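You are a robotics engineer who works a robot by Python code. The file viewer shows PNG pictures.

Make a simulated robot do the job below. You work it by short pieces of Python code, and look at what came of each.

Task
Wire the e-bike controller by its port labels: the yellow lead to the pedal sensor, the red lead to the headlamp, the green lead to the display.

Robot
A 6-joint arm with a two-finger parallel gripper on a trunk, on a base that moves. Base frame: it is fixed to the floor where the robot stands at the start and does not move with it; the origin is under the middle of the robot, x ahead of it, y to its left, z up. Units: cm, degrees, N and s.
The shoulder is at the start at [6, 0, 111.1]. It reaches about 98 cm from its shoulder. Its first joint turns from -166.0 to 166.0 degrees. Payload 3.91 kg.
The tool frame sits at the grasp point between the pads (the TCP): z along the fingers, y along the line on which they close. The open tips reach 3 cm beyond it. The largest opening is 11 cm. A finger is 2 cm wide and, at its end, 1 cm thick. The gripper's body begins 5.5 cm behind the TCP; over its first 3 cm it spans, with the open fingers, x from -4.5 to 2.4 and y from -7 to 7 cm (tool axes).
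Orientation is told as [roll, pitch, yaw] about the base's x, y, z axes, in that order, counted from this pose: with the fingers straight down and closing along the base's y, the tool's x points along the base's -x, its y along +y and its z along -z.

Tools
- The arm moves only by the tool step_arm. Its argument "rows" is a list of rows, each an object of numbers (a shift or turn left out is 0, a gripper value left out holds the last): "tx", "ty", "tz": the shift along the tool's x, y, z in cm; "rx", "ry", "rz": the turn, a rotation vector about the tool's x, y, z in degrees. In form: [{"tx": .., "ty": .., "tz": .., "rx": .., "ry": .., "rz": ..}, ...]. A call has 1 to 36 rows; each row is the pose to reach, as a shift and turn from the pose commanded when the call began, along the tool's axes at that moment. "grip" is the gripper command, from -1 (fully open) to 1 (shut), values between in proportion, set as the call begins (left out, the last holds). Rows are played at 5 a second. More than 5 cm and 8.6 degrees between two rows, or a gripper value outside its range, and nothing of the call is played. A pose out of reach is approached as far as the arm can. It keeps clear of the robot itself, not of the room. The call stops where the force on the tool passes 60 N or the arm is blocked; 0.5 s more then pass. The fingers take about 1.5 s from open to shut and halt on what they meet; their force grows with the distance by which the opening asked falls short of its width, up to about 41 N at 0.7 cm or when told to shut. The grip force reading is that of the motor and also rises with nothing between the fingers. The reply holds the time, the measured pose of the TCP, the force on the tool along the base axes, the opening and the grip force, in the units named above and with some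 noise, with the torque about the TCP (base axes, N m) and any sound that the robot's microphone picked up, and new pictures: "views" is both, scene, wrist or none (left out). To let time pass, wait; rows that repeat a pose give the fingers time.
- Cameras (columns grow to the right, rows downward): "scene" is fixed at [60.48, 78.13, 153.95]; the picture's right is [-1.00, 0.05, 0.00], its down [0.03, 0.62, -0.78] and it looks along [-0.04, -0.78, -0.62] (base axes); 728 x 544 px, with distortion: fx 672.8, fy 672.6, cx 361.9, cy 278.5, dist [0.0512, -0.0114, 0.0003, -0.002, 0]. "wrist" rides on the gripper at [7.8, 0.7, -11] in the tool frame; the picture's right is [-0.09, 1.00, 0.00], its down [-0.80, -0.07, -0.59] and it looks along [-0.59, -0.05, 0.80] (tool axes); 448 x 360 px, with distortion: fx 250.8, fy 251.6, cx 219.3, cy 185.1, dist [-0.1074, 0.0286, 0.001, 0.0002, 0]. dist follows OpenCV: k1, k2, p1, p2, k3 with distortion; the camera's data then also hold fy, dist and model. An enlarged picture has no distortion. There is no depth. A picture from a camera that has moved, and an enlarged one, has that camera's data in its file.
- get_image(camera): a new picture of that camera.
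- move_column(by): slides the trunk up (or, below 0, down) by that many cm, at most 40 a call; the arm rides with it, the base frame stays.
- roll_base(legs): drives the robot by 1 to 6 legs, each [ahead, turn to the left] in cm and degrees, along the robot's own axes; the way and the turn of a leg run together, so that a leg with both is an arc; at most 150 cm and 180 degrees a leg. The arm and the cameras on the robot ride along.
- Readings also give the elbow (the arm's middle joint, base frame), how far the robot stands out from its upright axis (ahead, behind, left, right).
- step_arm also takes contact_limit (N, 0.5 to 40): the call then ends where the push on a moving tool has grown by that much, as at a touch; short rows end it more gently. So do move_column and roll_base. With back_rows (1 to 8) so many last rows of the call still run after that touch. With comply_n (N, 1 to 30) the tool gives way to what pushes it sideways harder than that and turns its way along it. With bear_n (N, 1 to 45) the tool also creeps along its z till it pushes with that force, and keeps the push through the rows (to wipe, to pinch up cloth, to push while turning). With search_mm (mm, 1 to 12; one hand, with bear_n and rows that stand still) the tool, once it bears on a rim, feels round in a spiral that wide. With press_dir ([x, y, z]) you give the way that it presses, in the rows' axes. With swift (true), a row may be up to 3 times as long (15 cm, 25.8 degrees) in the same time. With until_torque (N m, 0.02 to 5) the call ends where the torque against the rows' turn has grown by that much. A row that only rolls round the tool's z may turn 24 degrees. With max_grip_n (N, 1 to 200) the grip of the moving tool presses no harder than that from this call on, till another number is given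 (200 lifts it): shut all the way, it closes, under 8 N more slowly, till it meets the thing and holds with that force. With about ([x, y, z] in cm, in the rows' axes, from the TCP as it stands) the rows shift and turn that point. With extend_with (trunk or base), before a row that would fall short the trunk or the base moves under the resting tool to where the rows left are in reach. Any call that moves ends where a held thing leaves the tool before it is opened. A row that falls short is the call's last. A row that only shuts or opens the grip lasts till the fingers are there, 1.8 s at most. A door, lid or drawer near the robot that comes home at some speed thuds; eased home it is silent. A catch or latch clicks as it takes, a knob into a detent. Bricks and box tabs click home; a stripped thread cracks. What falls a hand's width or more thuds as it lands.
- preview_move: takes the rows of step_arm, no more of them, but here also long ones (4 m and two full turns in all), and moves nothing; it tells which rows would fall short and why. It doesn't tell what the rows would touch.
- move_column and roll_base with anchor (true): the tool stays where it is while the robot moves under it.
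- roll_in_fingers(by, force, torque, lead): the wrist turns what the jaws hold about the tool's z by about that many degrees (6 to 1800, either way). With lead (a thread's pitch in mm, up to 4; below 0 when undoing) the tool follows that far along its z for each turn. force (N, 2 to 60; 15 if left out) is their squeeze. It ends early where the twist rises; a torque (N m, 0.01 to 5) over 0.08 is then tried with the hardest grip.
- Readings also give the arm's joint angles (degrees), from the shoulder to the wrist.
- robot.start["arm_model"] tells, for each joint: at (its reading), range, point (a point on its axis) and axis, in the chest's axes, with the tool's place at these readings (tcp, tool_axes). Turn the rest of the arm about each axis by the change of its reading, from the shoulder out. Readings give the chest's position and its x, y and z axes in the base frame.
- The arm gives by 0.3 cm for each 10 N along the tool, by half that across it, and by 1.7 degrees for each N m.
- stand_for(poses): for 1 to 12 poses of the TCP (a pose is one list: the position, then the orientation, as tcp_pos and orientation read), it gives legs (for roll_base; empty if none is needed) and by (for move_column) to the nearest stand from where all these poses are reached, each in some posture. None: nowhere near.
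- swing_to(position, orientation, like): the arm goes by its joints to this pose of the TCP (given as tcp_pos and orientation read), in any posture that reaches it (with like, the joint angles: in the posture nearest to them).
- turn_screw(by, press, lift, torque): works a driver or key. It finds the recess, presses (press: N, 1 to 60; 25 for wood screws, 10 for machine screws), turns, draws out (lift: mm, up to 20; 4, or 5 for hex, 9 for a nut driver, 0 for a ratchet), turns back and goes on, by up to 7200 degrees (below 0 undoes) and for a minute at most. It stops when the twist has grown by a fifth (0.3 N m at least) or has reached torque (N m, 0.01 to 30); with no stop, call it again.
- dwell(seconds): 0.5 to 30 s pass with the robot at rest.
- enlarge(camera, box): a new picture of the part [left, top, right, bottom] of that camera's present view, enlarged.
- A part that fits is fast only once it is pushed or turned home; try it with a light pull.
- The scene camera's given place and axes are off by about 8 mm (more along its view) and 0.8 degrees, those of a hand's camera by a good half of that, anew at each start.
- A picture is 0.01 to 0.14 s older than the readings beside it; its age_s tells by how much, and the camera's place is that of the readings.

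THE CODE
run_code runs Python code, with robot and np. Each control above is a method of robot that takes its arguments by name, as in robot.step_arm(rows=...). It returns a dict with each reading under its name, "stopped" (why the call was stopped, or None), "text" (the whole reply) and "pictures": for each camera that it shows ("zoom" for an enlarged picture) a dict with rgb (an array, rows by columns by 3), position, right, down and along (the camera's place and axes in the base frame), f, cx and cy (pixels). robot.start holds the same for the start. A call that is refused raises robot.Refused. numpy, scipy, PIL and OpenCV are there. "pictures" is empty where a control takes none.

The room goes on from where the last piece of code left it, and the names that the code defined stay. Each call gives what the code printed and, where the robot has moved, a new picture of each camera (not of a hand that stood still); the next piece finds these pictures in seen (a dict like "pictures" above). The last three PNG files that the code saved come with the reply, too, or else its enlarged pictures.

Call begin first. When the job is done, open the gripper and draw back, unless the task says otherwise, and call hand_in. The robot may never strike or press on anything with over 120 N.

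Request:
begin()

```text
The code runs in /workdir/runs/start0.
t: 0.0
tcp_pos: [40.9, -26.79, 112.2]
orientation: [0.0, 0.0, 0.1]
wrist_force: [-0.6, 0.5, 0.0]
moment: [-0.01, 0.0, -0.01]
opening: 10.98
gripper_force: 0.1
joint angles: [37.4, 10.3, 0.0, 112.9, 0.0, 56.8, -37.4]
elbow: [14.65, -6.51, 149.8]
trunk travel left (down, up): [-53.6, 7.4]
robot x, y, heading: [-0.03, -0.27, -0.1]
stands out: [46.7, 26.0, 26.3, 33.7]
chest position: [0.01, -0.02, 111.04]
chest axes: [[1.0, 0.0, -0.0001], [0.0, 1.0, 0.0], [0.0001, 0.0, 1.0]]
at 0 s; pictures: scene, wrist
```

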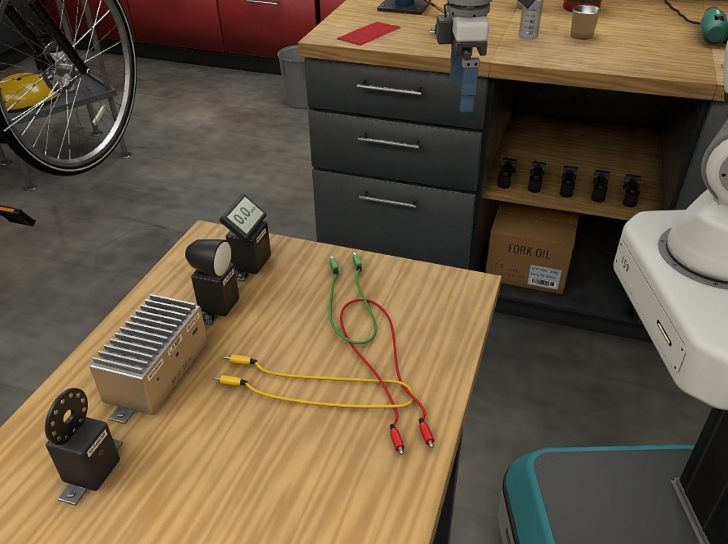

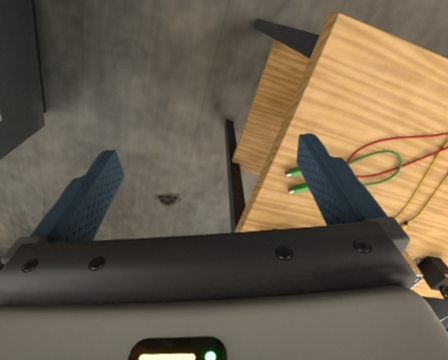

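```python
import numpy as np, cv2
from PIL import Image
print(robot.start.keys())
for k,v in robot.start['pictures'].items():
    print(k,{a:b for a,b in v.items() if a!='rgb'})
print(robot.start['arm_model'])
for b in ([30,280,230,440],[170,185,310,335],[20,370,170,520]):
    r=robot.enlarge(camera='scene',box=b)
    print({a:b for a,b in r['pictures']['zoom'].items() if a!='rgb'}, r['pictures']['zoom']['rgb'].shape)
```

```text
dict_keys(['stopped', 'text', 't', 'tcp_pos', 'orientation', 'wrist_force', 'moment', 'opening', 'gripper_force', 'joint angles', 'elbow', 'trunk travel left (down, up)', 'robot x, y, heading', 'stands out', 'chest position', 'chest axes', 'pictures', 'arm_model'])
scene {'position': array([ 60.48,  78.13, 153.95]), 'right': array([-0.9987,  0.051 ,  0.    ]), 'down': array([ 0.0317,  0.6206, -0.7835]), 'along': array([-0.04  , -0.7824, -0.6214]), 'f': 672.8, 'cx': 361.9, 'cy': 278.5, 'fy': 672.6, 'dist': array([ 0.0512, -0.0114,  0.0003, -0.002 ,  0.    ]), 'model': 'radial', 'age_s': 0.038}
wrist {'position': array([ 33.19, -25.86, 123.21]), 'right': array([8.680e-02, 9.962e-01, 7.000e-04]), 'down': array([ 0.7999, -0.0701,  0.5961]), 'along': array([ 0.5939, -0.0512, -0.8029]), 'f': 250.8, 'cx': 219.3, 'cy': 185.1, 'fy': 251.6, 'dist': array([-0.1074,  0.0286,  0.001 ,  0.0002,  0.    ]), 'model': 'radial', 'age_s': 0.027}
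{'at': [37.41, 10.34, 0.0, 112.9, 0.0, 56.77, -37.4], 'range': [[-164.0, 164.0], [-84.0, 118.0], [0.0, 0.0], [2.0, 147.0], [-164.0, 164.0], [-115.0, 115.0], [-172.0, 172.0]], 'point': [[5.99, 0.0, -15.98], [5.99, 0.0, 0.02], [7.7, -1.31, 11.82], [14.65, -6.62, 38.69], [24.16, -13.89, 35.36], [40.88, -26.68, 21.57], [40.88, -26.68, 14.57]], 'axis': [[0.0001, 0.0, -1.0], [0.6075, 0.7944, 0.0], [0.0, 0.0, 0.0], [0.6075, 0.7944, 0.0], [0.6644, -0.5081, -0.5481], [0.6074, 0.7944, 0.0], [0.0, 0.0, -1.0]], 'slides': [False, False, False, False, False, False, False], 'tcp': [40.88, -26.68, 1.07], 'tool_axes': [[-1.0, 0.0, 0.0], [0.0, 1.0, 0.0], [0.0, 0.0, -1.0]]}
{'position': array([ 60.48,  78.13, 153.95]), 'right': array([-0.9987,  0.051 ,  0.    ]), 'down': array([ 0.0317,  0.6206, -0.7835]), 'along': array([-0.04  , -0.7824, -0.6214]), 'f': 2294.1, 'cx': 1145.1, 'cy': -5.1, 'age_s': 0.038} (543, 728, 3)
{'position': array([ 60.48,  78.13, 153.95]), 'right': array([-0.9987,  0.051 ,  0.    ]), 'down': array([ 0.0317,  0.6206, -0.7835]), 'along': array([-0.04  , -0.7824, -0.6214]), 'f': 2437.8, 'cx': 803.4, 'cy': 338.2, 'age_s': 0.038} (543, 728, 3)
{'position': array([ 60.48,  78.13, 153.95]), 'right': array([-0.9987,  0.051 ,  0.    ]), 'down': array([ 0.0317,  0.6206, -0.7835]), 'along': array([-0.04  , -0.7824, -0.6214]), 'f': 2456.4, 'cx': 1324.0, 'cy': -329.1, 'age_s': 0.038} (543, 728, 3)
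at 0 s; pictures: 002_zoom.png, 003_zoom.png, 004_zoom.png
```

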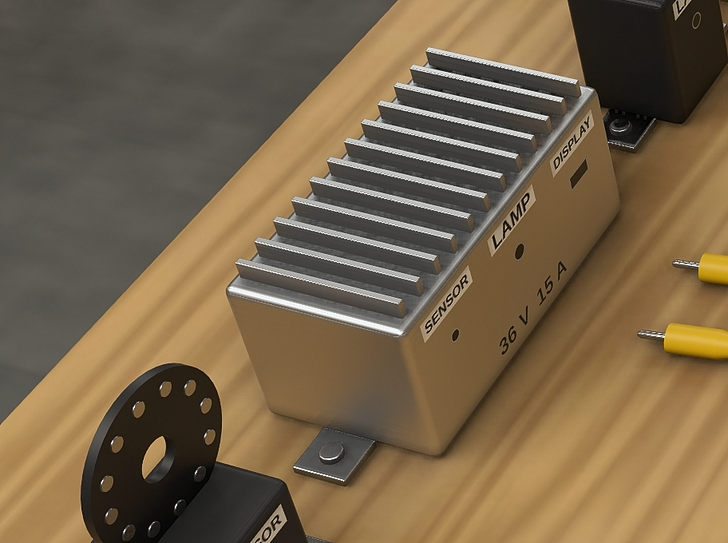

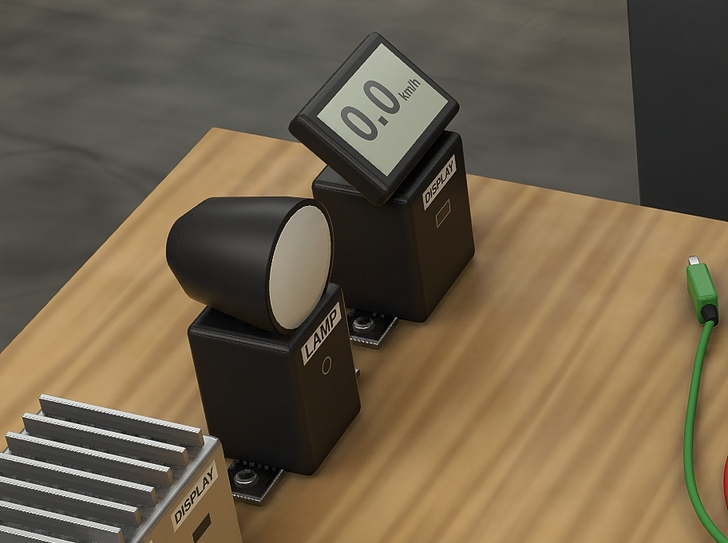

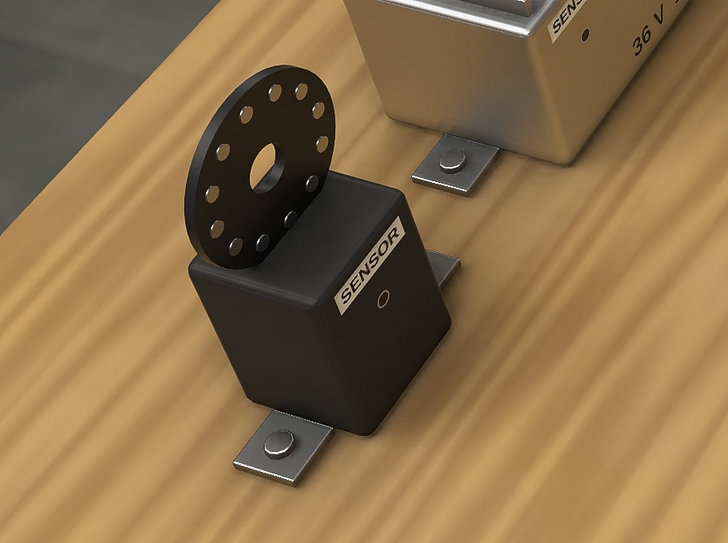

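```python
for b in ([305,235,385,295],[200,340,280,400],[370,405,450,465]):
    r=robot.enlarge(camera='scene',box=b)
```

```text
at 0 s; pictures: 005_zoom.png, 006_zoom.png, 007_zoom.png
```

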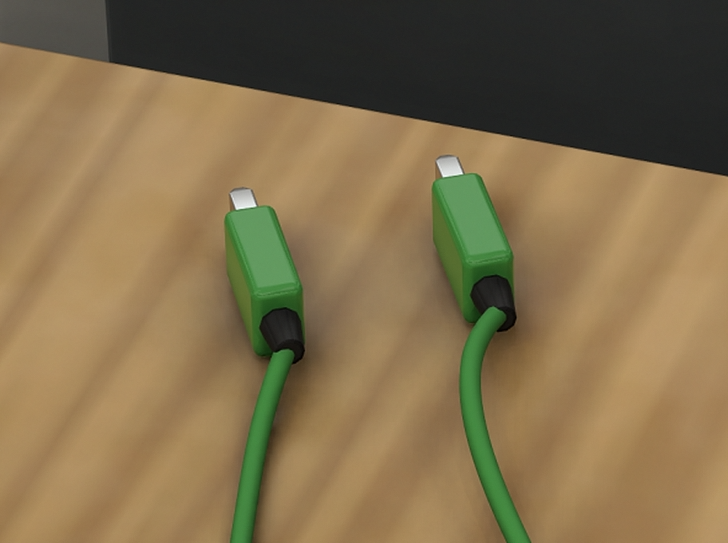

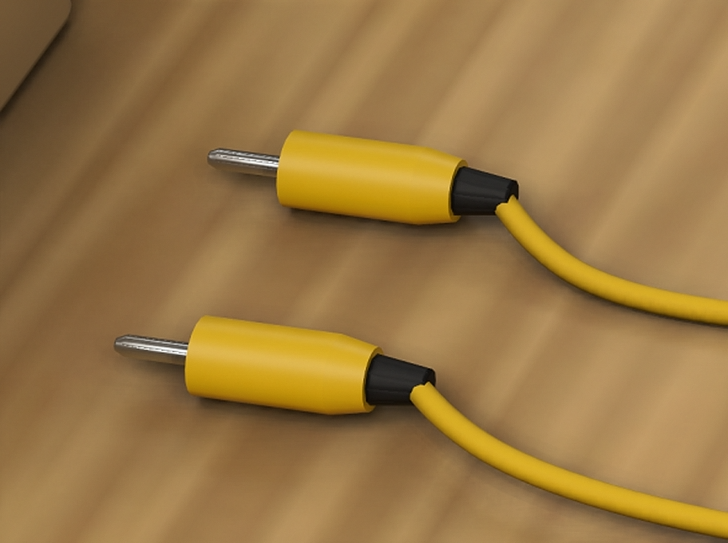

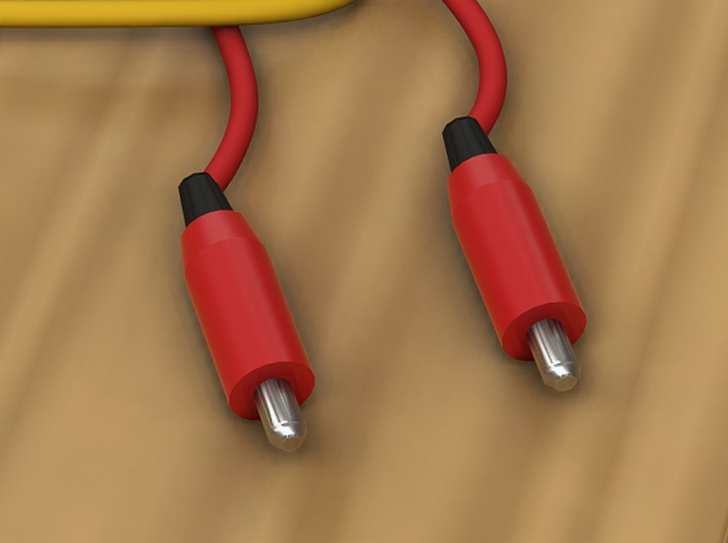

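```python
from scipy.spatial.transform import Rotation as Rot
np.set_printoptions(precision=2,suppress=True,linewidth=150)
R0=np.diag([-1.,1,-1])
def ori2R(o): return Rot.from_euler('xyz',o,degrees=True).as_matrix()@R0
def R2ori(R): return Rot.from_matrix(R@R0.T).as_euler('xyz',degrees=True)
def camR(c):
    M=np.stack([c['right'],c['down'],c['along']],1).astype(float)
    U,_,Vt=np.linalg.svd(M); return U@Vt
def Kof(c): return np.array([[c['f'],0,c['cx']],[0,c.get('fy',c['f']),c['cy']],[0,0,1.]])
def ray(c,uv):
    p=cv2.undistortPointsIter(np.array(uv,float).reshape(1,1,2),Kof(c),np.array(c.get('dist',np.zeros(5)),float),None,None,(3,50,1e-9)).ravel()
    d=camR(c)@np.array([p[0],p[1],1.]); return np.array(c['position'],float),d/np.linalg.norm(d)
def proj(c,P):
    P=np.atleast_2d(np.array(P,float)); X=(P-c['position'])@camR(c)
    uv,_=cv2.projectPoints(X,np.zeros(3),np.zeros(3),Kof(c),np.array(c.get('dist',np.zeros(5)),float)); return uv.reshape(-1,2)
def onz(c,uv,z):
    o,d=ray(c,uv); return o+d*(z-o[2])/d[2]
def tri(obs):
    A=np.zeros((3,3));b=np.zeros(3);rs=[ray(c,uv) for c,uv in obs]
    for o,d in rs:
        M=np.eye(3)-np.outer(d,d);A+=M;b+=M@o
    P=np.linalg.solve(A,b)
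    return P,np.array([np.linalg.norm(np.cross(P-o,d)) for o,d in rs])
S0=robot.start['pictures']['scene'];W0=robot.start['pictures']['wrist']
print(tri([(S0,(331,256)),(W0,(290,191))]))
print(tri([(S0,(354,252)),(W0,(287,174))]))
print(tri([(S0,(501,276)),(W0,(335,13))]))
```

```text
(array([ 61.86, -14.79,  86.15]), array([1.08, 1.08]))
(array([ 57.94, -15.64,  86.18]), array([1.09, 1.09]))
(array([33.66, -9.87, 83.81]), array([1.13, 1.13]))
at 0 s; pictures: none, as the robot has not moved
```

```python
for n,uv in dict(tc1=(501,276),tc2=(198,220),te=(433,543),tl=(0,428),ctrlFL=(154,414),ctrlFR=(206,344),ctrlBL=(103,401),sensFL=(96,490),sensFR=(120,460),lampFL=(225,316),lampFR=(238,298),dispFL=(256,274),dispFR=(271,255),g1=(334,266),g2=(357,261),y1=(240,360),y2=(230,381),r1=(397,438),r2=(427,433)).items():
    print(n,onz(S0,uv,85))
```

```text
tc1 [33.01 -8.18 85.  ]
tc2 [ 85.32 -27.57  85.  ]
te [50.61 38.34 85.  ]
tl [103.47  19.49  85.  ]
ctrlFL [84.61 18.39 85.  ]
ctrlFR [79.6   5.56 85.  ]
ctrlBL [91.74 15.74 85.  ]
sensFL [89.09 29.48 85.  ]
sensFR [87.31 25.41 85.  ]
lampFL [77.51 -0.5  85.  ]
lampFR [75.93 -4.72 85.  ]
dispFL [ 73.53 -10.79  85.  ]
dispFR [ 71.34 -15.99  85.  ]
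g1 [ 60.57 -12.32  85.  ]
g2 [ 56.63 -13.53  85.  ]
y1 [74.36  9.12 85.  ]
y2 [75.36 13.1  85.  ]
r1 [53.25 24.02 85.  ]
r2 [49.36 23.43 85.  ]
at 0 s; pictures: none, as the robot has not moved
```

```python
last=robot.start
def upd(r):
    global last
    last=r; return r
def pose(r=None):
    r=r or last
    return np.array(r['tcp_pos'],float),ori2R(r['orientation'])
def brief(r=None):
    r=r or last
    print('t',r['t'],'pos',r['tcp_pos'],'ori',r['orientation'],'F',r['wrist_force'],'M',r['moment'],'open',r['opening'],'gf',r['gripper_force'],'stop',r['stopped'])
def mkrows(p0,Ra,p1,Rb,step=3.,astep=6.,hold=0):
    d=Ra.T@(np.array(p1,float)-p0); rv=Rot.from_matrix(Ra.T@Rb).as_rotvec(degrees=True)
    n=int(max(1,np.ceil(np.linalg.norm(d)/step),np.ceil(np.linalg.norm(rv)/astep)))
    rows=[dict(zip(['tx','ty','tz','rx','ry','rz'],[float(x) for x in np.r_[d,rv]*(i+1)/n])) for i in range(n)]
    return rows+[rows[-1]]*hold
def goto(p1,Rb=None,step=3.,astep=6.,hold=0,quiet=False,**kw):
    while True:
        p0,Ra=pose()
        Rt=Ra if Rb is None else Rb
        rows=mkrows(p0,Ra,p1,Rt,step,astep,hold)
        r=upd(robot.step_arm(rows=rows[:36],**kw))
        if len(rows)<=36 or r['stopped']: break
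    if not quiet or r['stopped']: brief(r)
    return r
def prev(p1,Rb):
    p0,Ra=pose(); print(robot.preview_move(rows=mkrows(p0,Ra,p1,Rb,4.9,8.5)[:36])['text'])
def Rtool(yaw,tilt=0,roll=0):
    # tilt>0: fingers point forward (along yaw); roll about forward axis
    return Rot.from_euler('z',yaw,degrees=True).as_matrix()@Rot.from_euler('x',roll,degrees=True).as_matrix()@Rot.from_euler('y',-tilt,degrees=True).as_matrix()@R0
shots={}
def snap(name,cam='wrist',box=None,save=True):
    r=robot.get_image(camera=cam) if box is None else robot.enlarge(camera=cam,box=box)
    c=dict(r['pictures'][cam if box is None else 'zoom']); c['tcp']=pose(); shots[name]=c
    if save: Image.fromarray(c['rgb']).save(name+'.png')
    return c
print(Rtool(0,30)[:,2])
for i in range(3): brief(upd(robot.dwell(seconds=0.5)))
print(last['text'])
prev([55,-5,105],Rtool(-21,0))
r=robot.get_image(camera='wrist');print(r.keys(),r['text'])
```

```text
[ 0.5   0.   -0.87]
t 0.5 pos [40.9, -26.78, 112.2] ori [0.0, 0.0, 0.1] F [-0.4, 0.4, -0.4] M [0.01, 0.02, 0.0] open 10.98 gf 0.0 stop None
t 1.0 pos [40.9, -26.79, 112.2] ori [0.0, 0.0, 0.1] F [0.1, 0.6, 0.8] M [0.02, 0.01, -0.03] open 10.98 gf 0.0 stop None
t 1.5 pos [40.9, -26.79, 112.2] ori [0.0, 0.0, 0.1] F [0.2, -0.4, 0.3] M [0.02, 0.01, -0.03] open 10.98 gf 0.0 stop None
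t: 1.5
tcp_pos: [40.9, -26.79, 112.2]
orientation: [0.0, 0.0, 0.1]
wrist_force: [0.2, -0.4, 0.3]
mean force: [-0.08, -0.5, -0.21]
moment: [0.02, 0.01, -0.03]
opening: 10.98
gripper_force: 0.0
joint angles: [37.4, 10.3, 0.0, 112.9, 0.0, 56.8, -37.4]
elbow: [14.65, -6.51, 149.8]
trunk travel left (down, up): [-53.6, 7.4]
robot x, y, heading: [-0.03, -0.27, -0.1]
stands out: [46.7, 26.0, 26.3, 33.7]
chest position: [0.01, -0.02, 111.04]
chest axes: [[1.0, 0.0, -0.0001], [0.0, 1.0, 0.0], [0.0001, 0.0, 1.0]]
every row is in reach
dict_keys(['stopped', 'text', 'taken', 'pictures']) taken
at 2 s; pictures: scene, wrist
```

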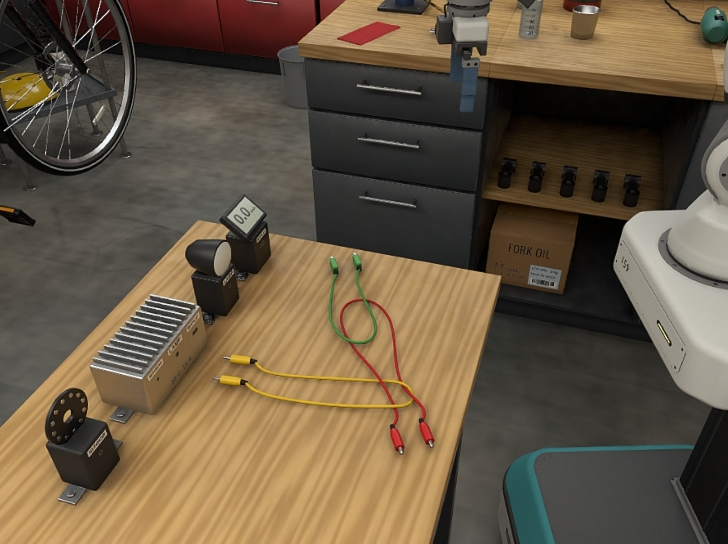

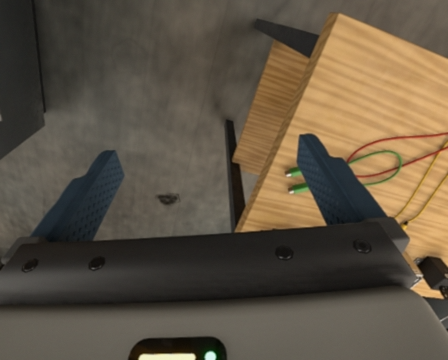

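```python
for z in (25,30,35):
    print(z,[onz(S0,uv,z) for uv in [(505,480),(520,455),(550,446),(690,447),(515,540)]])
U=np.array([np.cos(np.radians(-21)),np.sin(np.radians(-21)),0]);V=np.array([-U[1],U[0],0]);Z=np.array([0,0,1.])
def uvz(u,v,z): return U*u+V*v+Z*z
poses=[list(uvz(69,56,92))+list(R2ori(Rtool(-21,30))),list(uvz(69,13,92))+list(R2ori(Rtool(-21,30))),[52,22,88]+list(R2ori(Rtool(95,30))),[59,-11,88]+list(R2ori(Rtool(-95,30)))]
poses=[[float(x) for x in p] for p in poses]
for p in poses: print(np.array(p),robot.stand_for(poses=[p])['text'])
print(robot.stand_for(poses=poses)['text'])
goto([55,-5,108],Rtool(-21,0))
```

```text
25 [array([ 23.97, -10.41,  25.  ]), array([ 19.04, -16.89,  25.  ]), array([ 11.46, -19.08,  25.  ]), array([-20.8 , -17.46,  25.  ]), array([25.09,  3.84, 25.  ])]
30 [array([25.39, -6.98, 30.  ]), array([ 20.65, -13.2 ,  30.  ]), array([ 13.36, -15.31,  30.  ]), array([-17.64, -13.75,  30.  ]), array([26.46,  6.73, 30.  ])]
35 [array([26.81, -3.54, 35.  ]), array([22.26, -9.52, 35.  ]), array([ 15.26, -11.54,  35.  ]), array([-14.49, -10.04,  35.  ]), array([27.83,  9.61, 35.  ])]
[ 84.49  27.55  92.     0.   -30.   -21.  ] legs: [[0.0, 71.6], [23.72, 0.0], [0.0, -71.6]]
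by: 0.0
[ 69.08 -12.59  92.     0.   -30.   -21.  ] legs: []
by: 0.0
[ 52.  22.  88.   0. -30.  95.] legs: []
by: 0.0
[ 59. -11.  88.   0. -30. -95.] legs: []
by: 0.0
legs: [[0.0, 63.4], [16.77, 0.0], [0.0, -63.4]]
by: 0.0
t 3.8 pos [54.97, -5.06, 107.95] ori [0.1, 0.1, -21.2] F [-0.1, -0.2, 0.7] M [0.0, 0.0, -0.01] open 10.98 gf 0.0 stop None
at 4 s; pictures: scene, wrist
```

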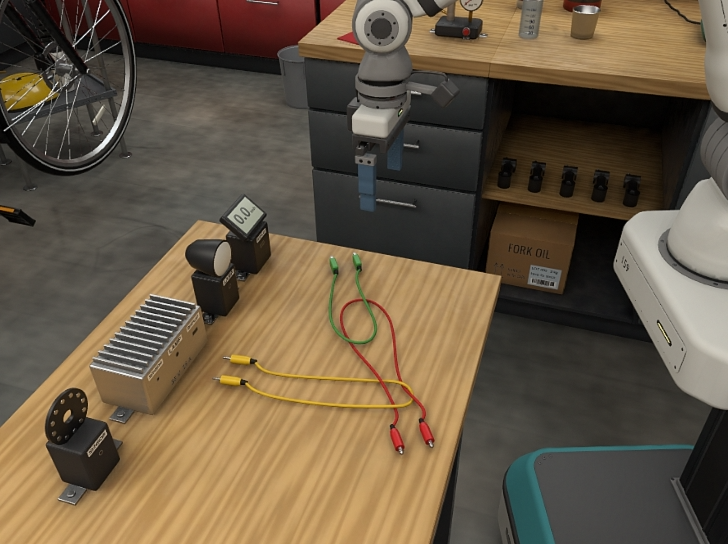

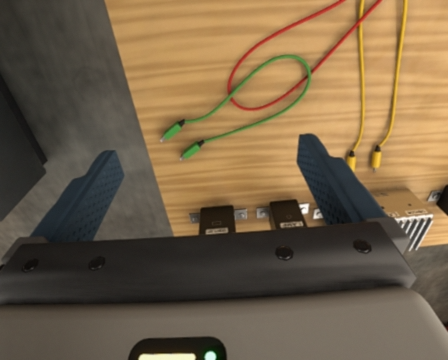

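```python
snap('w1',save=False)
goto([45,20,115],Rtool(20,0))
goto([28,42,115],Rtool(69,0))
```

```text
t 6.3 pos [44.74, 20.07, 114.92] ori [0.0, -0.1, 20.0] F [0.1, -0.3, -0.7] M [-0.03, 0.02, 0.01] open 10.98 gf 0.1 stop None
t 8.9 pos [28.2, 42.11, 115.16] ori [-0.2, 0.2, 68.7] F [-0.2, 0.0, 0.8] M [0.03, 0.01, 0.01] open 10.98 gf 0.1 stop None
at 9 s; pictures: scene, wrist
```

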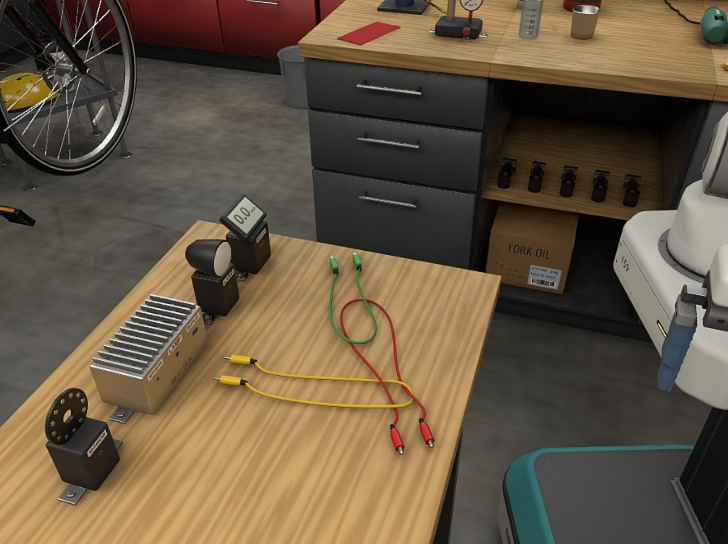

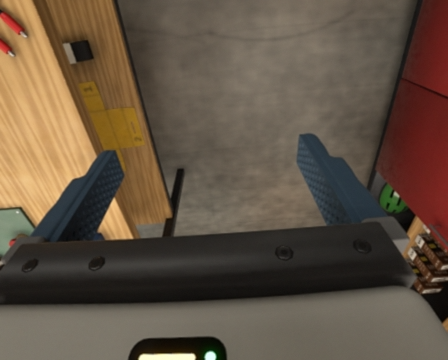

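```python
c=snap('w2',save=False)
def uv_(P): return np.array([P@U,P@V,P[2]])
for uv in [(420,5),(400,80),(372,185),(180,170),(165,235)]: print(uv,onz(c,uv,0),uv_(onz(c,uv,0)))
for uv in [(115,0),(170,218)]: print(uv,uv_(onz(c,uv,20)),uv_(onz(c,uv,35)))
for uv in [(18,0),(135,240)]: print(uv,uv_(onz(c,uv,85)))
goto([28,42,115],Rtool(69,-30))
```

```text
(420, 5) [-54.62  69.43  -0.  ] [-75.88  45.24  -0.  ]
(400, 80) [-43.78  99.34  -0.  ] [-76.48  77.05  -0.  ]
(372, 185) [-22.18 161.42   0.  ] [-78.56 142.75   0.  ]
(180, 170) [82.83 97.87  0.  ] [ 42.26 121.05   0.  ]
(165, 235) [122.96 141.71   0.  ] [ 64.   176.37   0.  ]
(115, 0) [48.01 34.6  20.  ] [42.72 35.61 35.  ]
(170, 218) [ 49.28 140.88  20.  ] [ 43.81 126.87  35.  ]
(18, 0) [38.97 37.1  85.  ]
(135, 240) [35.97 86.88 85.  ]
t 10.3 pos [27.91, 41.96, 114.94] ori [0.2, 30.1, 69.3] F [-0.5, 0.4, -0.2] M [0.03, -0.01, 0.02] open 10.98 gf 0.0 stop None
at 10 s; pictures: scene, wrist
```

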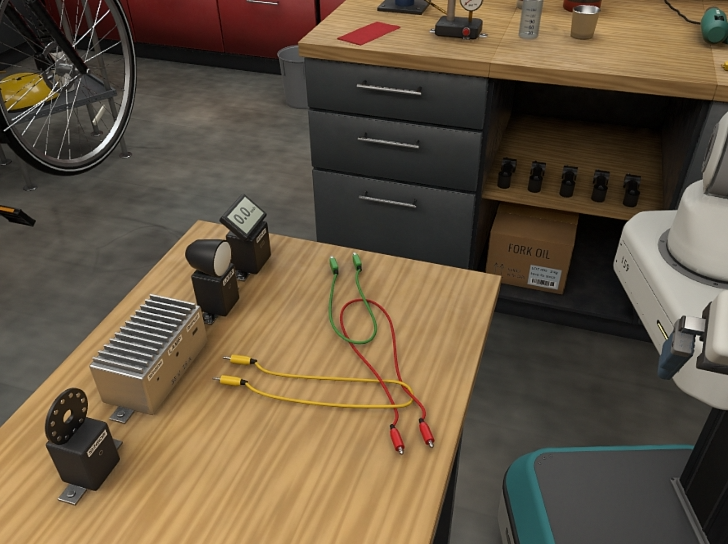

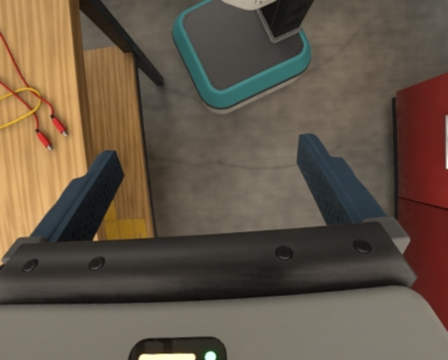

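```python
c=snap('w3',save=False)
print('foot',uv_(onz(c,(162,82),2)),'basecorner',uv_(onz(c,(220,108),18)),uv_(onz(c,(174,28),22)),'edge',uv_(onz(c,(85,100),85)),uv_(onz(c,(72,0),85)))
goto([42,20,115],Rtool(20,0))
goto([46,0,115],Rtool(0,0))
r=upd(robot.roll_base(legs=[[-3,0],[0,69],[27,0],[0,-90]]))
print(r['text'])
```

```text
foot [41.66  8.46  2.  ] basecorner [13.3  26.98 18.  ] [29.92 -7.31 22.  ] edge [35.51 35.92 85.  ] [36.43 18.   85.  ]
t 12.8 pos [42.22, 20.19, 114.74] ori [0.2, -0.3, 20.0] F [-0.9, 0.2, 0.3] M [-0.01, -0.04, 0.0] open 10.98 gf 0.1 stop None
t 14.8 pos [46.15, -0.07, 115.29] ori [-0.1, 0.1, 0.3] F [-0.2, 0.5, -0.6] M [-0.03, -0.01, 0.0] open 10.98 gf 0.0 stop None
t: 25.0
tcp_pos: [50.0, 8.25, 115.25]
orientation: [-0.1, 0.2, -22.8]
wrist_force: [0.3, -0.6, -0.8]
moment: [-0.01, 0.03, 0.06]
opening: 10.98
gripper_force: 0.1
joint angles: [0.1, 3.6, 0.0, 116.1, -0.1, 60.4, -0.4]
elbow: [18.83, 21.32, 150.98]
trunk travel left (down, up): [-53.6, 7.4]
robot x, y, heading: [7.62, 26.13, -23.3]
stands out: [50.9, 26.0, 26.3, 26.3]
chest position: [7.48, 26.48, 111.13]
chest axes: [[0.9193, -0.3936, -0.0006], [0.3936, 0.9193, -0.0002], [0.0006, -0.0001, 1.0]]
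at 25 s; pictures: scene, wrist
```

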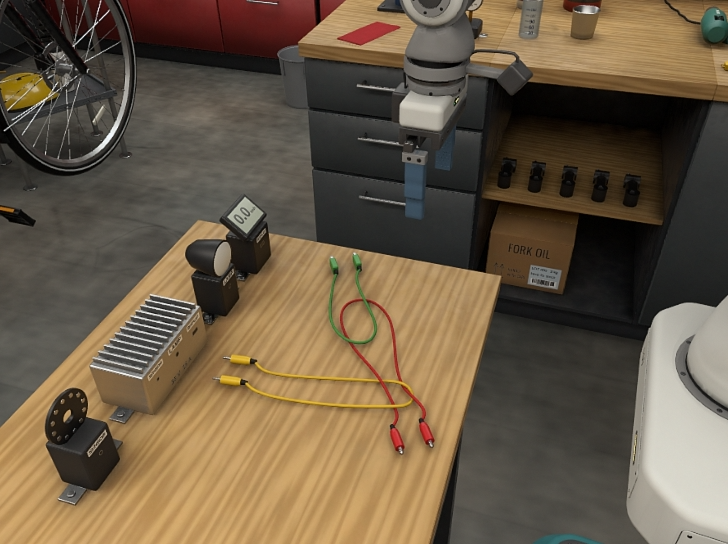

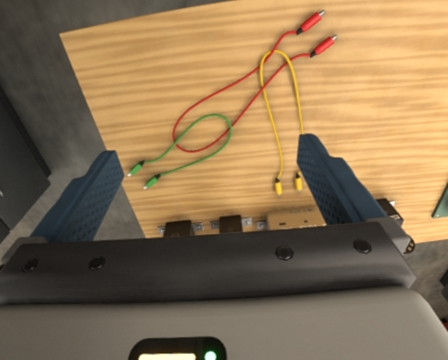

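```python
snap('w4',save=False)
def go(p,R=None,fine=1,**kw):
    R=pose()[1] if R is None else R
    q=kw.pop('quiet',False)
    r=goto(p,R,hold=1,quiet=True,**kw)
    for i in range(fine):
        if r['stopped']: break
        p0,Ra=pose()
        if np.linalg.norm(p0-p)<0.03 and np.linalg.norm(Rot.from_matrix(Ra.T@R).as_rotvec(degrees=True))<0.2: break
        r=goto(p,R,hold=1,quiet=True)
    if not q: brief(r)
    return r
go(uvz(62,41,97),Rtool(-21,30))
c=snap('a1',save=False)
c=snap('a1z',box=[110,90,330,250])
```

```text
t 28.6 pos [72.69, 15.85, 96.73] ori [-0.4, -30.1, -20.9] F [0.8, -0.2, -0.4] M [-0.02, -0.03, 0.01] open 10.98 gf 0.0 stop None
at 29 s; pictures: scene, wrist, a1z.png
```

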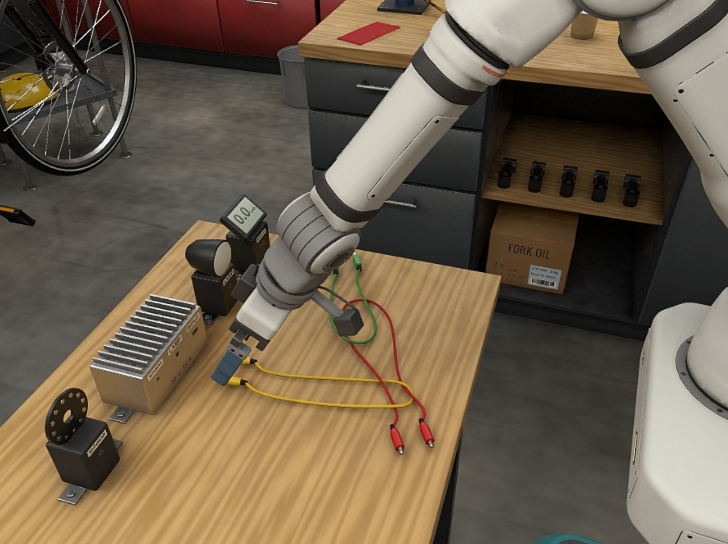

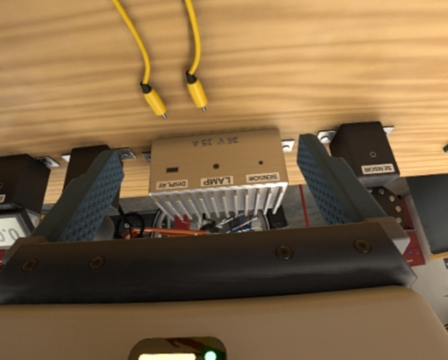

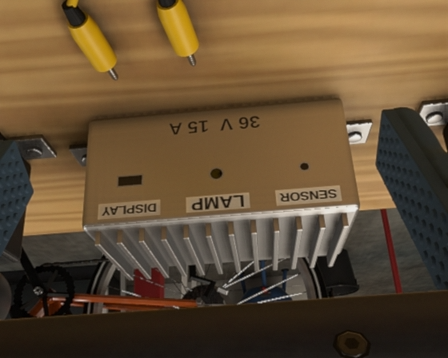

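```python
p=uvz(62,41,97);R=Rtool(-21,30);print(p)
brief(upd(robot.dwell(seconds=0.5)))
for i in range(4):
    goto(p,R,hold=2); print(last['chest position'],last['joint angles'])
brief(upd(robot.dwell(seconds=1)))
```

```text
[72.58 16.06 97.  ]
t 29.1 pos [72.68, 15.85, 96.75] ori [-0.4, -30.1, -20.9] F [0.3, -0.7, 0.2] M [-0.02, -0.01, -0.02] open 10.98 gf 0.0 stop None
t 29.8 pos [72.67, 16.07, 97.1] ori [0.2, -30.0, -21.2] F [1.1, -0.9, 0.7] M [0.01, 0.0, -0.01] open 10.98 gf 0.0 stop None
[7.45, 26.44, 111.12] [-18.2, 33.4, 0.0, 110.2, -46.9, 10.7, 60.4]
t 30.5 pos [72.44, 16.08, 96.84] ori [0.2, -29.9, -21.1] F [0.6, 0.2, 0.6] M [-0.01, 0.0, -0.02] open 10.98 gf 0.0 stop None
[7.43, 26.45, 111.12] [-18.1, 33.5, 0.0, 110.4, -48.0, 10.5, 61.5]
t 31.5 pos [72.57, 15.99, 97.16] ori [-0.1, -30.0, -20.7] F [0.1, 0.1, -0.6] M [0.03, 0.0, 0.01] open 10.98 gf 0.0 stop None
[7.43, 26.45, 111.12] [-18.0, 33.6, 0.0, 110.0, -47.2, 10.7, 60.3]
t 32.2 pos [72.71, 16.01, 96.87] ori [-0.1, -29.9, -20.8] F [0.7, -0.2, 0.4] M [0.0, -0.02, -0.02] open 10.98 gf 0.2 stop None
[7.43, 26.45, 111.12] [-18.0, 33.9, 0.0, 110.0, -48.1, 10.5, 61.2]
t 33.2 pos [72.71, 16.01, 96.88] ori [-0.1, -29.9, -20.8] F [0.2, 0.6, -0.1] M [-0.03, -0.03, 0.03] open 10.98 gf 0.1 stop None
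at 33 s; pictures: scene, wrist
```

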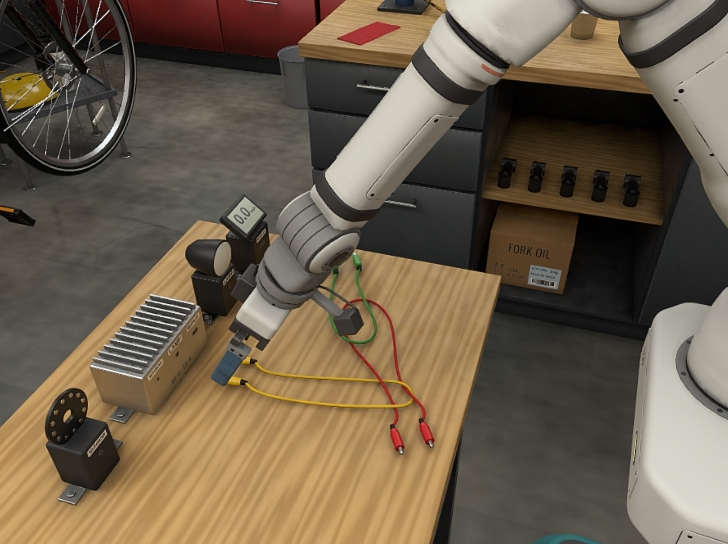

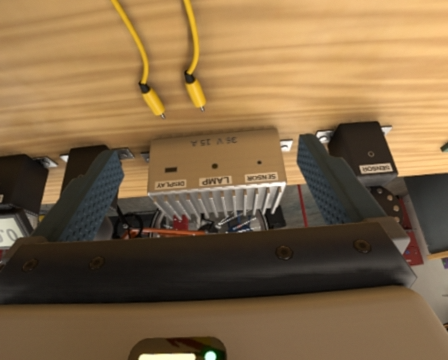

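```python
go(uvz(58,41,103),Rtool(-21,30),fine=0)
r=upd(robot.move_column(by=-18,anchor=True));print(r['text'])
def nudge(p,R,gain=0.5,hold=2,**kw):
    p0,Ra=pose()
    d=Ra.T@(np.array(p,float)-p0)*gain; rv=Rot.from_matrix(Ra.T@R).as_rotvec(degrees=True)*gain
    row=dict(zip(['tx','ty','tz','rx','ry','rz'],[float(x) for x in np.r_[d,rv]]))
    return upd(robot.step_arm(rows=[row]*(1+hold),**kw))
def err(p,R):
    p0,Ra=pose(); return p0-p, Rot.from_matrix(Ra@R.T).as_rotvec(degrees=True)
goto(p,R,hold=2);print(err(p,R))
for i in range(5):
    nudge(p,R); print(err(p,R))
print(last['joint angles'])
```

```text
t 34.5 pos [68.76, 17.65, 103.01] ori [0.0, -30.2, -21.0] F [0.1, -0.1, 0.3] M [0.02, 0.0, 0.01] open 10.98 gf 0.1 stop None
t: 37.8
tcp_pos: [68.81, 17.65, 103.06]
orientation: [0.0, -30.2, -21.2]
wrist_force: [0.5, 0.5, 0.0]
moment: [0.01, -0.02, 0.01]
opening: 10.98
gripper_force: 0.0
joint angles: [-19.7, 10.2, 0.0, 103.1, -14.1, 38.6, 26.5]
elbow: [23.94, 23.55, 132.05]
trunk travel left (down, up): [-35.6, 25.4]
robot x, y, heading: [7.62, 26.13, -23.3]
stands out: [62.5, 26.0, 26.3, 26.3]
chest position: [7.53, 26.44, 93.18]
chest axes: [[0.9192, -0.3938, -0.0001], [0.3938, 0.9192, 0.0], [0.0, 0.0, 1.0]]
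t 39.0 pos [72.43, 16.09, 96.8] ori [0.0, -30.2, -21.2] F [0.5, 0.2, -0.1] M [-0.02, -0.01, 0.01] open 10.98 gf 0.2 stop None
(array([-0.15,  0.03, -0.2 ]), array([-0.07, -0.19, -0.2 ]))
(array([-0.02,  0.04, -0.01]), array([-0.07, -0.19, -0.2 ]))
(array([-0.1 , -0.06, -0.1 ]), array([-0.07, -0.19, -0.2 ]))
(array([ 0.02, -0.01, -0.01]), array([-0.06,  0.34,  0.5 ]))
(array([ 0.05,  0.04, -0.08]), array([-0.11, -0.28, -0.1 ]))
(array([ 0.06, -0.07,  0.14]), array([-0.05,  0.34, -0.1 ]))
[-18.2, 18.5, 0.0, 101.1, -14.9, 32.6, 26.6]
at 42 s; pictures: scene, wrist
```

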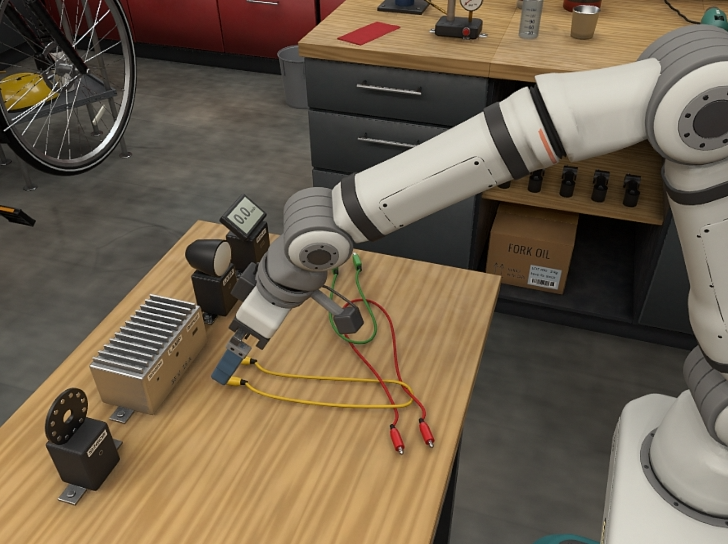

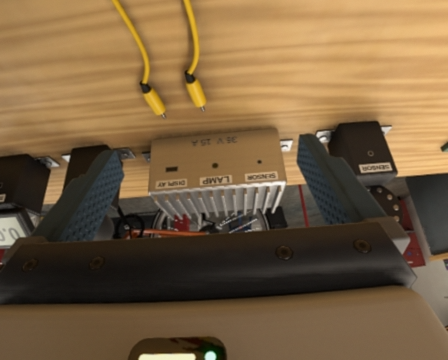

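```python
upd(robot.dwell(seconds=0.5))
c1=snap('b1',save=False)
go(uvz(63,46,102),Rtool(-36,10),fine=0)
c2=snap('b2',save=False)
Image.fromarray(np.hstack([c1['rgb'],c2['rgb']])).resize((1792,720),Image.BICUBIC).save('pair.png')
```

```text
t 44.4 pos [75.31, 20.47, 101.97] ori [0.1, -10.0, -36.0] F [-0.3, -0.4, -0.1] M [-0.03, 0.01, -0.02] open 10.98 gf 0.1 stop None
at 44 s; pictures: scene, wrist, pair.png
```

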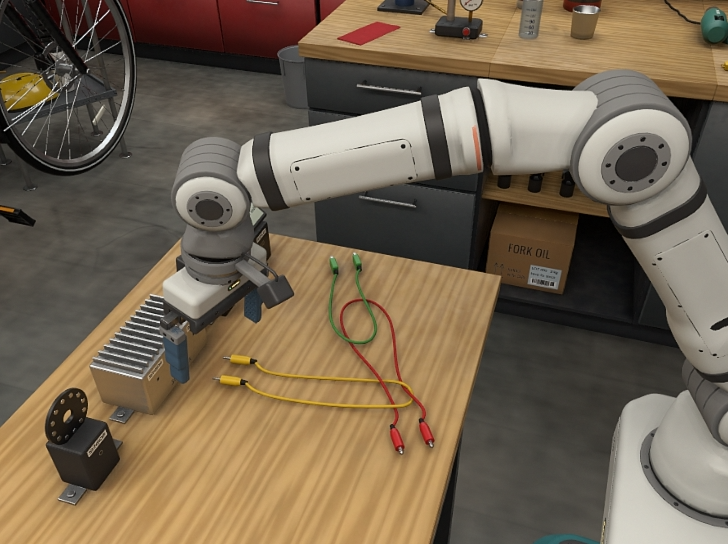

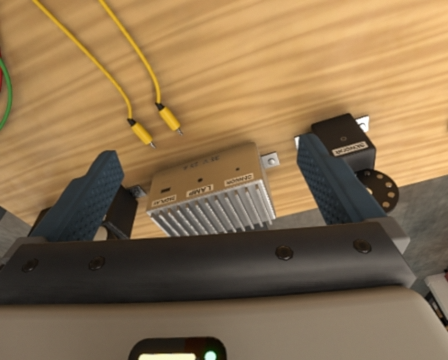

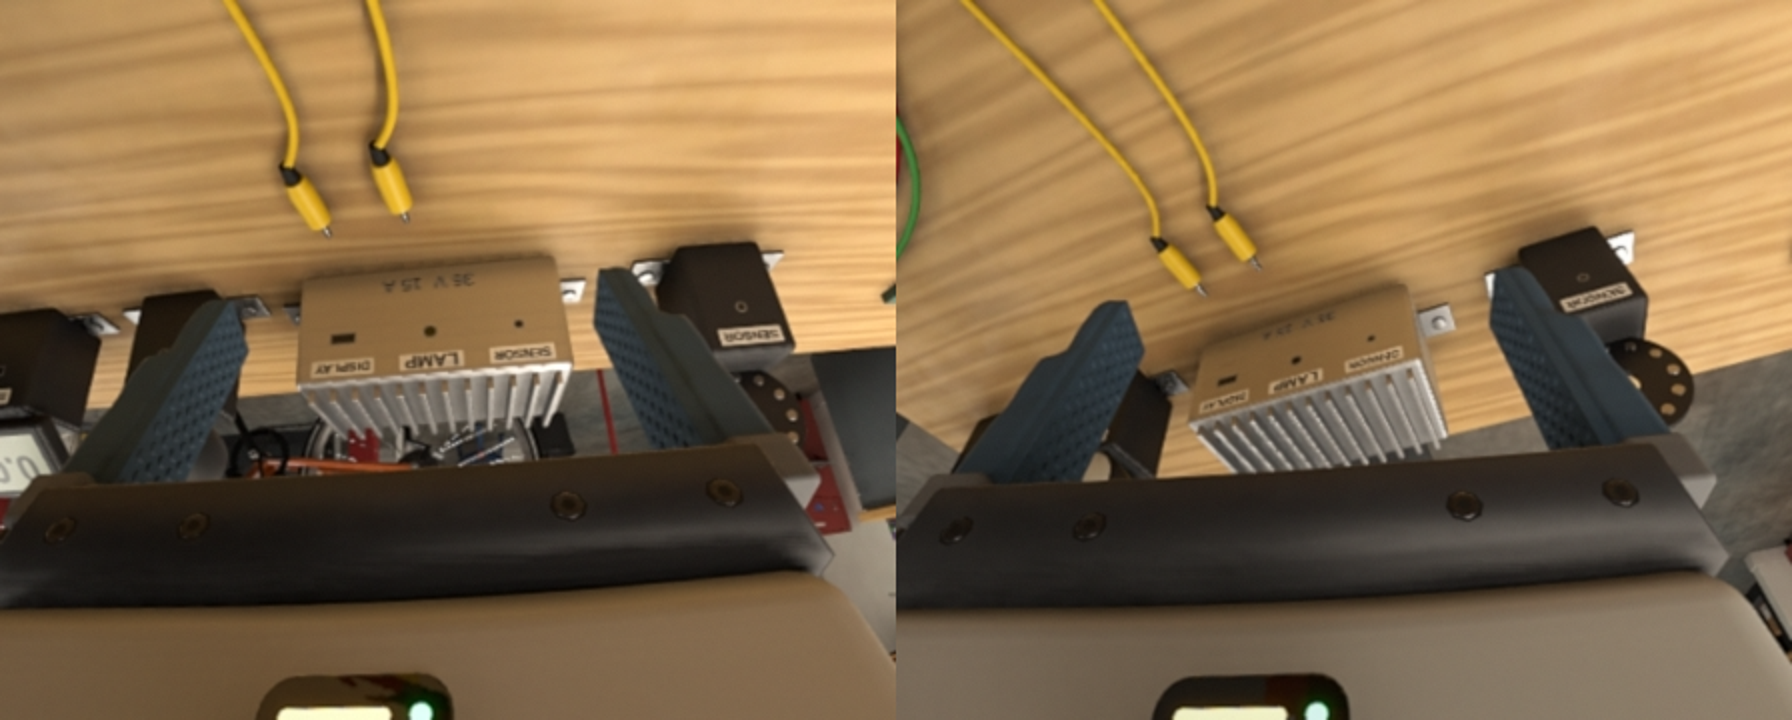

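```python
def px(x,y,off=0): return ((x-off+0.5)/2-0.5,(y+0.5)/2-0.5)
F={}
for n,a,b in [('cD',(343,338),(1227,380)),('cL',(429,331),(1296,359)),('cS',(518,323),(1371,338)),('dS',(741,306),(1583,277)),('y1t',(329,234),(1204,293)),('y2t',(407,219),(1259,267)),('scr',(567,291),(1438,321))]:
    P,e=tri([(c1,px(*a)),(c2,px(*b,896))]);F[n]=P;print(n,P,uv_(P),e)
def zoomat(P,half=40,cam='wrist',base=None):
    c=base or robot.get_image(camera=cam)['pictures'][cam]
    u,v=proj(c,P)[0]; H,W=c['rgb'].shape[:2]; hh=half*H/W
    u=np.clip(u,half,W-half);v=np.clip(v,hh,H-hh)
    z=dict(robot.enlarge(camera=cam,box=[float(u-half),float(v-hh),float(u+half),float(v+hh)])['pictures']['zoom']); z['tcp']=pose(); return z
zs=[zoomat(F[n],40,base=c2) for n in ('cL','dS','y2t')]
for z,n in zip(zs,('cL','dS','y2t')): print(z['f'],z['cx'],z['cy'],z['position'],proj(z,F[n]))
Image.fromarray(np.hstack([z['rgb'] for z in zs])).save('z.png')
```

```text
cD [81.29  6.51 89.91] [73.56 35.21 89.91] [0.02 0.02]
cL [82.93 10.96 89.88] [73.49 39.95 89.88] [0.05 0.05]
cS [84.73 15.37 89.73] [73.59 44.71 89.73] [0.05 0.05]
dS [89.06 26.78 89.59] [73.55 56.92 89.59] [0.13 0.13]
y1t [77.25  8.35 86.46] [69.13 35.48 86.46] [0.02 0.02]
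y2t [78.32 12.18 86.28] [68.75 39.44 86.28] [0.02 0.02]
scr [89.89 17.55 85.44] [77.63 48.6  85.44] [0.07 0.07]
1390.2 334.9 210.2 [ 67.93  26.73 111.45] [[224.83 179.71]]
1274.7 -427.9 423.3 [ 67.93  26.73 111.45] [[217.11 183.8 ]]
1359.2 435.3 464.1 [ 67.93  26.73 111.45] [[227.06 182.41]]
at 44 s; pictures: z.png
```

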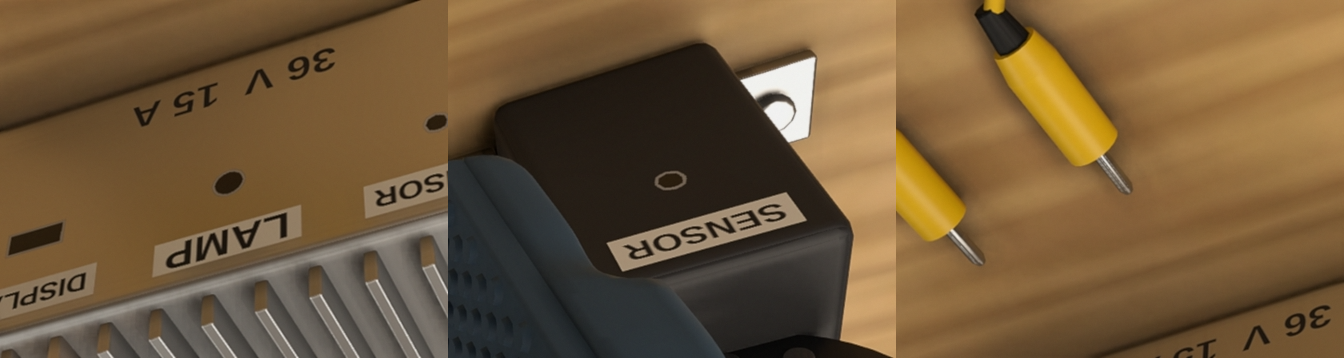

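```python
from scipy import ndimage as ndi
OBS=[]
def detect(z,uv,kind):
    g=z['rgb'].astype(float).mean(2)
    u,v=int(uv[0]),int(uv[1]);w=70
    x0,y0=max(0,u-w),max(0,v-w);sub=ndi.gaussian_filter(g[y0:v+w,x0:u+w],0.8)
    if sub.size<100: return None
    med=np.median(sub[max(0,v-y0-35):v-y0+35,max(0,u-x0-35):u-x0+35])
    if kind=='c':
        lo=np.percentile(sub[max(0,v-y0-35):v-y0+35,max(0,u-x0-35):u-x0+35],1.5)
        m=sub<(lo+max(med,np.percentile(sub,60)))/2
    else:
        m0=sub>med+18
        m=ndi.binary_fill_holes(m0)&~m0
    lab,n=ndi.label(m);best=None
    for i in range(1,n+1):
        mm=ndi.binary_fill_holes(lab==i);a=mm.sum()
        if a<90 or a>3500: continue
        ys,xs=np.nonzero(mm)
        if xs.min()==0 or ys.min()==0 or xs.max()==sub.shape[1]-1 or ys.max()==sub.shape[0]-1: continue
        hull=cv2.contourArea(cv2.convexHull(np.c_[xs,ys].astype(np.int32)))
        if a/max(hull,1)<0.9: continue
        cc=np.array([xs.mean()+x0,ys.mean()+y0]);d=np.linalg.norm(cc-uv)
        if d<45 and (best is None or d<best[0]): best=(d,cc,a)
    return None if best is None else best[1]
def fixcam(c): return c
def observe(names,tag):
    upd(robot.dwell(seconds=0.5))
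    base=robot.get_image(camera='wrist')['pictures']['wrist'];out=[]
    for n in names:
        u,v=proj(fixcam(base),F[n])[0]
        if not(15<u<433 and 12<v<232): continue
        z=zoomat(F[n],40,base=base);pr=proj(fixcam(z),F[n])[0]
        cc=detect(z,pr,n[0])
        o=dict(n=n,z=z,uv=cc,tag=tag,pr=pr);out.append(o);OBS.append(o)
    return out
def montage(os,name='m.png',cols=10):
    tiles=[]
    for o in os:
        im=Image.fromarray(o['z']['rgb']);c=o['uv'] if o['uv'] is not None else o['pr']
        x0,y0=int(c[0])-60,int(c[1])-60
        t=np.array(im.crop((x0,y0,x0+120,y0+120))).copy()
        if o['uv'] is not None: cv2.drawMarker(t,(60,60),(0,255,0),cv2.MARKER_CROSS,10,1)
        cv2.putText(t,f"{o['tag']} {o['n']}",(2,12),0,0.45,(255,255,0),1);tiles.append(t)
    while len(tiles)%cols: tiles.append(np.zeros((120,120,3),np.uint8))
    Image.fromarray(np.vstack([np.hstack(tiles[i:i+cols]) for i in range(0,len(tiles),cols)])).save(name)
names=['cD','cL','cS','dS']
observe(names,0)
views=[((62,50,98),(-46,25,0)),((62,48,97),(-21,30,20)),((62,41,97),(-21,30,-25)),((62,36,98),(5,25,0)),((66,43,96),(-21,35,0)),((52,44,100),(-21,35,0)),((64,54,96),(-21,30,0)),((62,44,103),(-10,0,0))]
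for i,(pp,aa) in enumerate(views):
    r=go(uvz(*pp),Rtool(*aa),fine=0)
    if r['stopped']: break
    observe(names,i+1)
montage(OBS)
```

```text
t 45.9 pos [75.68, 24.52, 98.0] ori [0.0, -24.9, -45.7] F [-0.7, -0.5, -0.1] M [0.01, -0.02, 0.03] open 10.98 gf 0.1 stop None
t 48.1 pos [75.15, 22.52, 96.88] ori [22.9, -28.0, -32.7] F [-0.6, -0.7, 0.2] M [-0.01, 0.0, -0.05] open 10.98 gf 0.1 stop None
t 50.8 pos [72.61, 16.2, 97.18] ori [-28.1, -27.0, -7.0] F [0.1, -0.2, -0.2] M [0.0, 0.01, 0.01] open 10.98 gf 0.1 stop None
t 53.2 pos [70.71, 11.26, 97.9] ori [-0.5, -24.9, 5.0] F [0.4, 0.1, -1.1] M [0.02, 0.02, -0.01] open 10.98 gf 0.1 stop None
t 55.3 pos [77.12, 16.67, 96.33] ori [0.7, -35.4, -21.3] F [-0.6, 0.5, 0.0] M [0.02, 0.02, -0.01] open 10.98 gf 0.0 stop None
t 57.4 pos [64.24, 22.38, 99.95] ori [-0.3, -34.7, -20.8] F [0.7, 0.7, 0.0] M [0.02, 0.0, -0.01] open 10.98 gf 0.0 stop None
t 59.7 pos [78.91, 27.22, 96.11] ori [-0.2, -30.2, -21.1] F [0.1, 0.9, -0.2] M [0.01, -0.02, 0.0] open 10.98 gf 0.0 stop None
t 61.8 pos [73.83, 19.13, 102.95] ori [-0.1, 0.4, -10.3] F [-0.4, 0.7, 0.3] M [0.01, 0.0, 0.01] open 10.98 gf 0.0 stop None
at 62 s; pictures: scene, wrist, m.png
```

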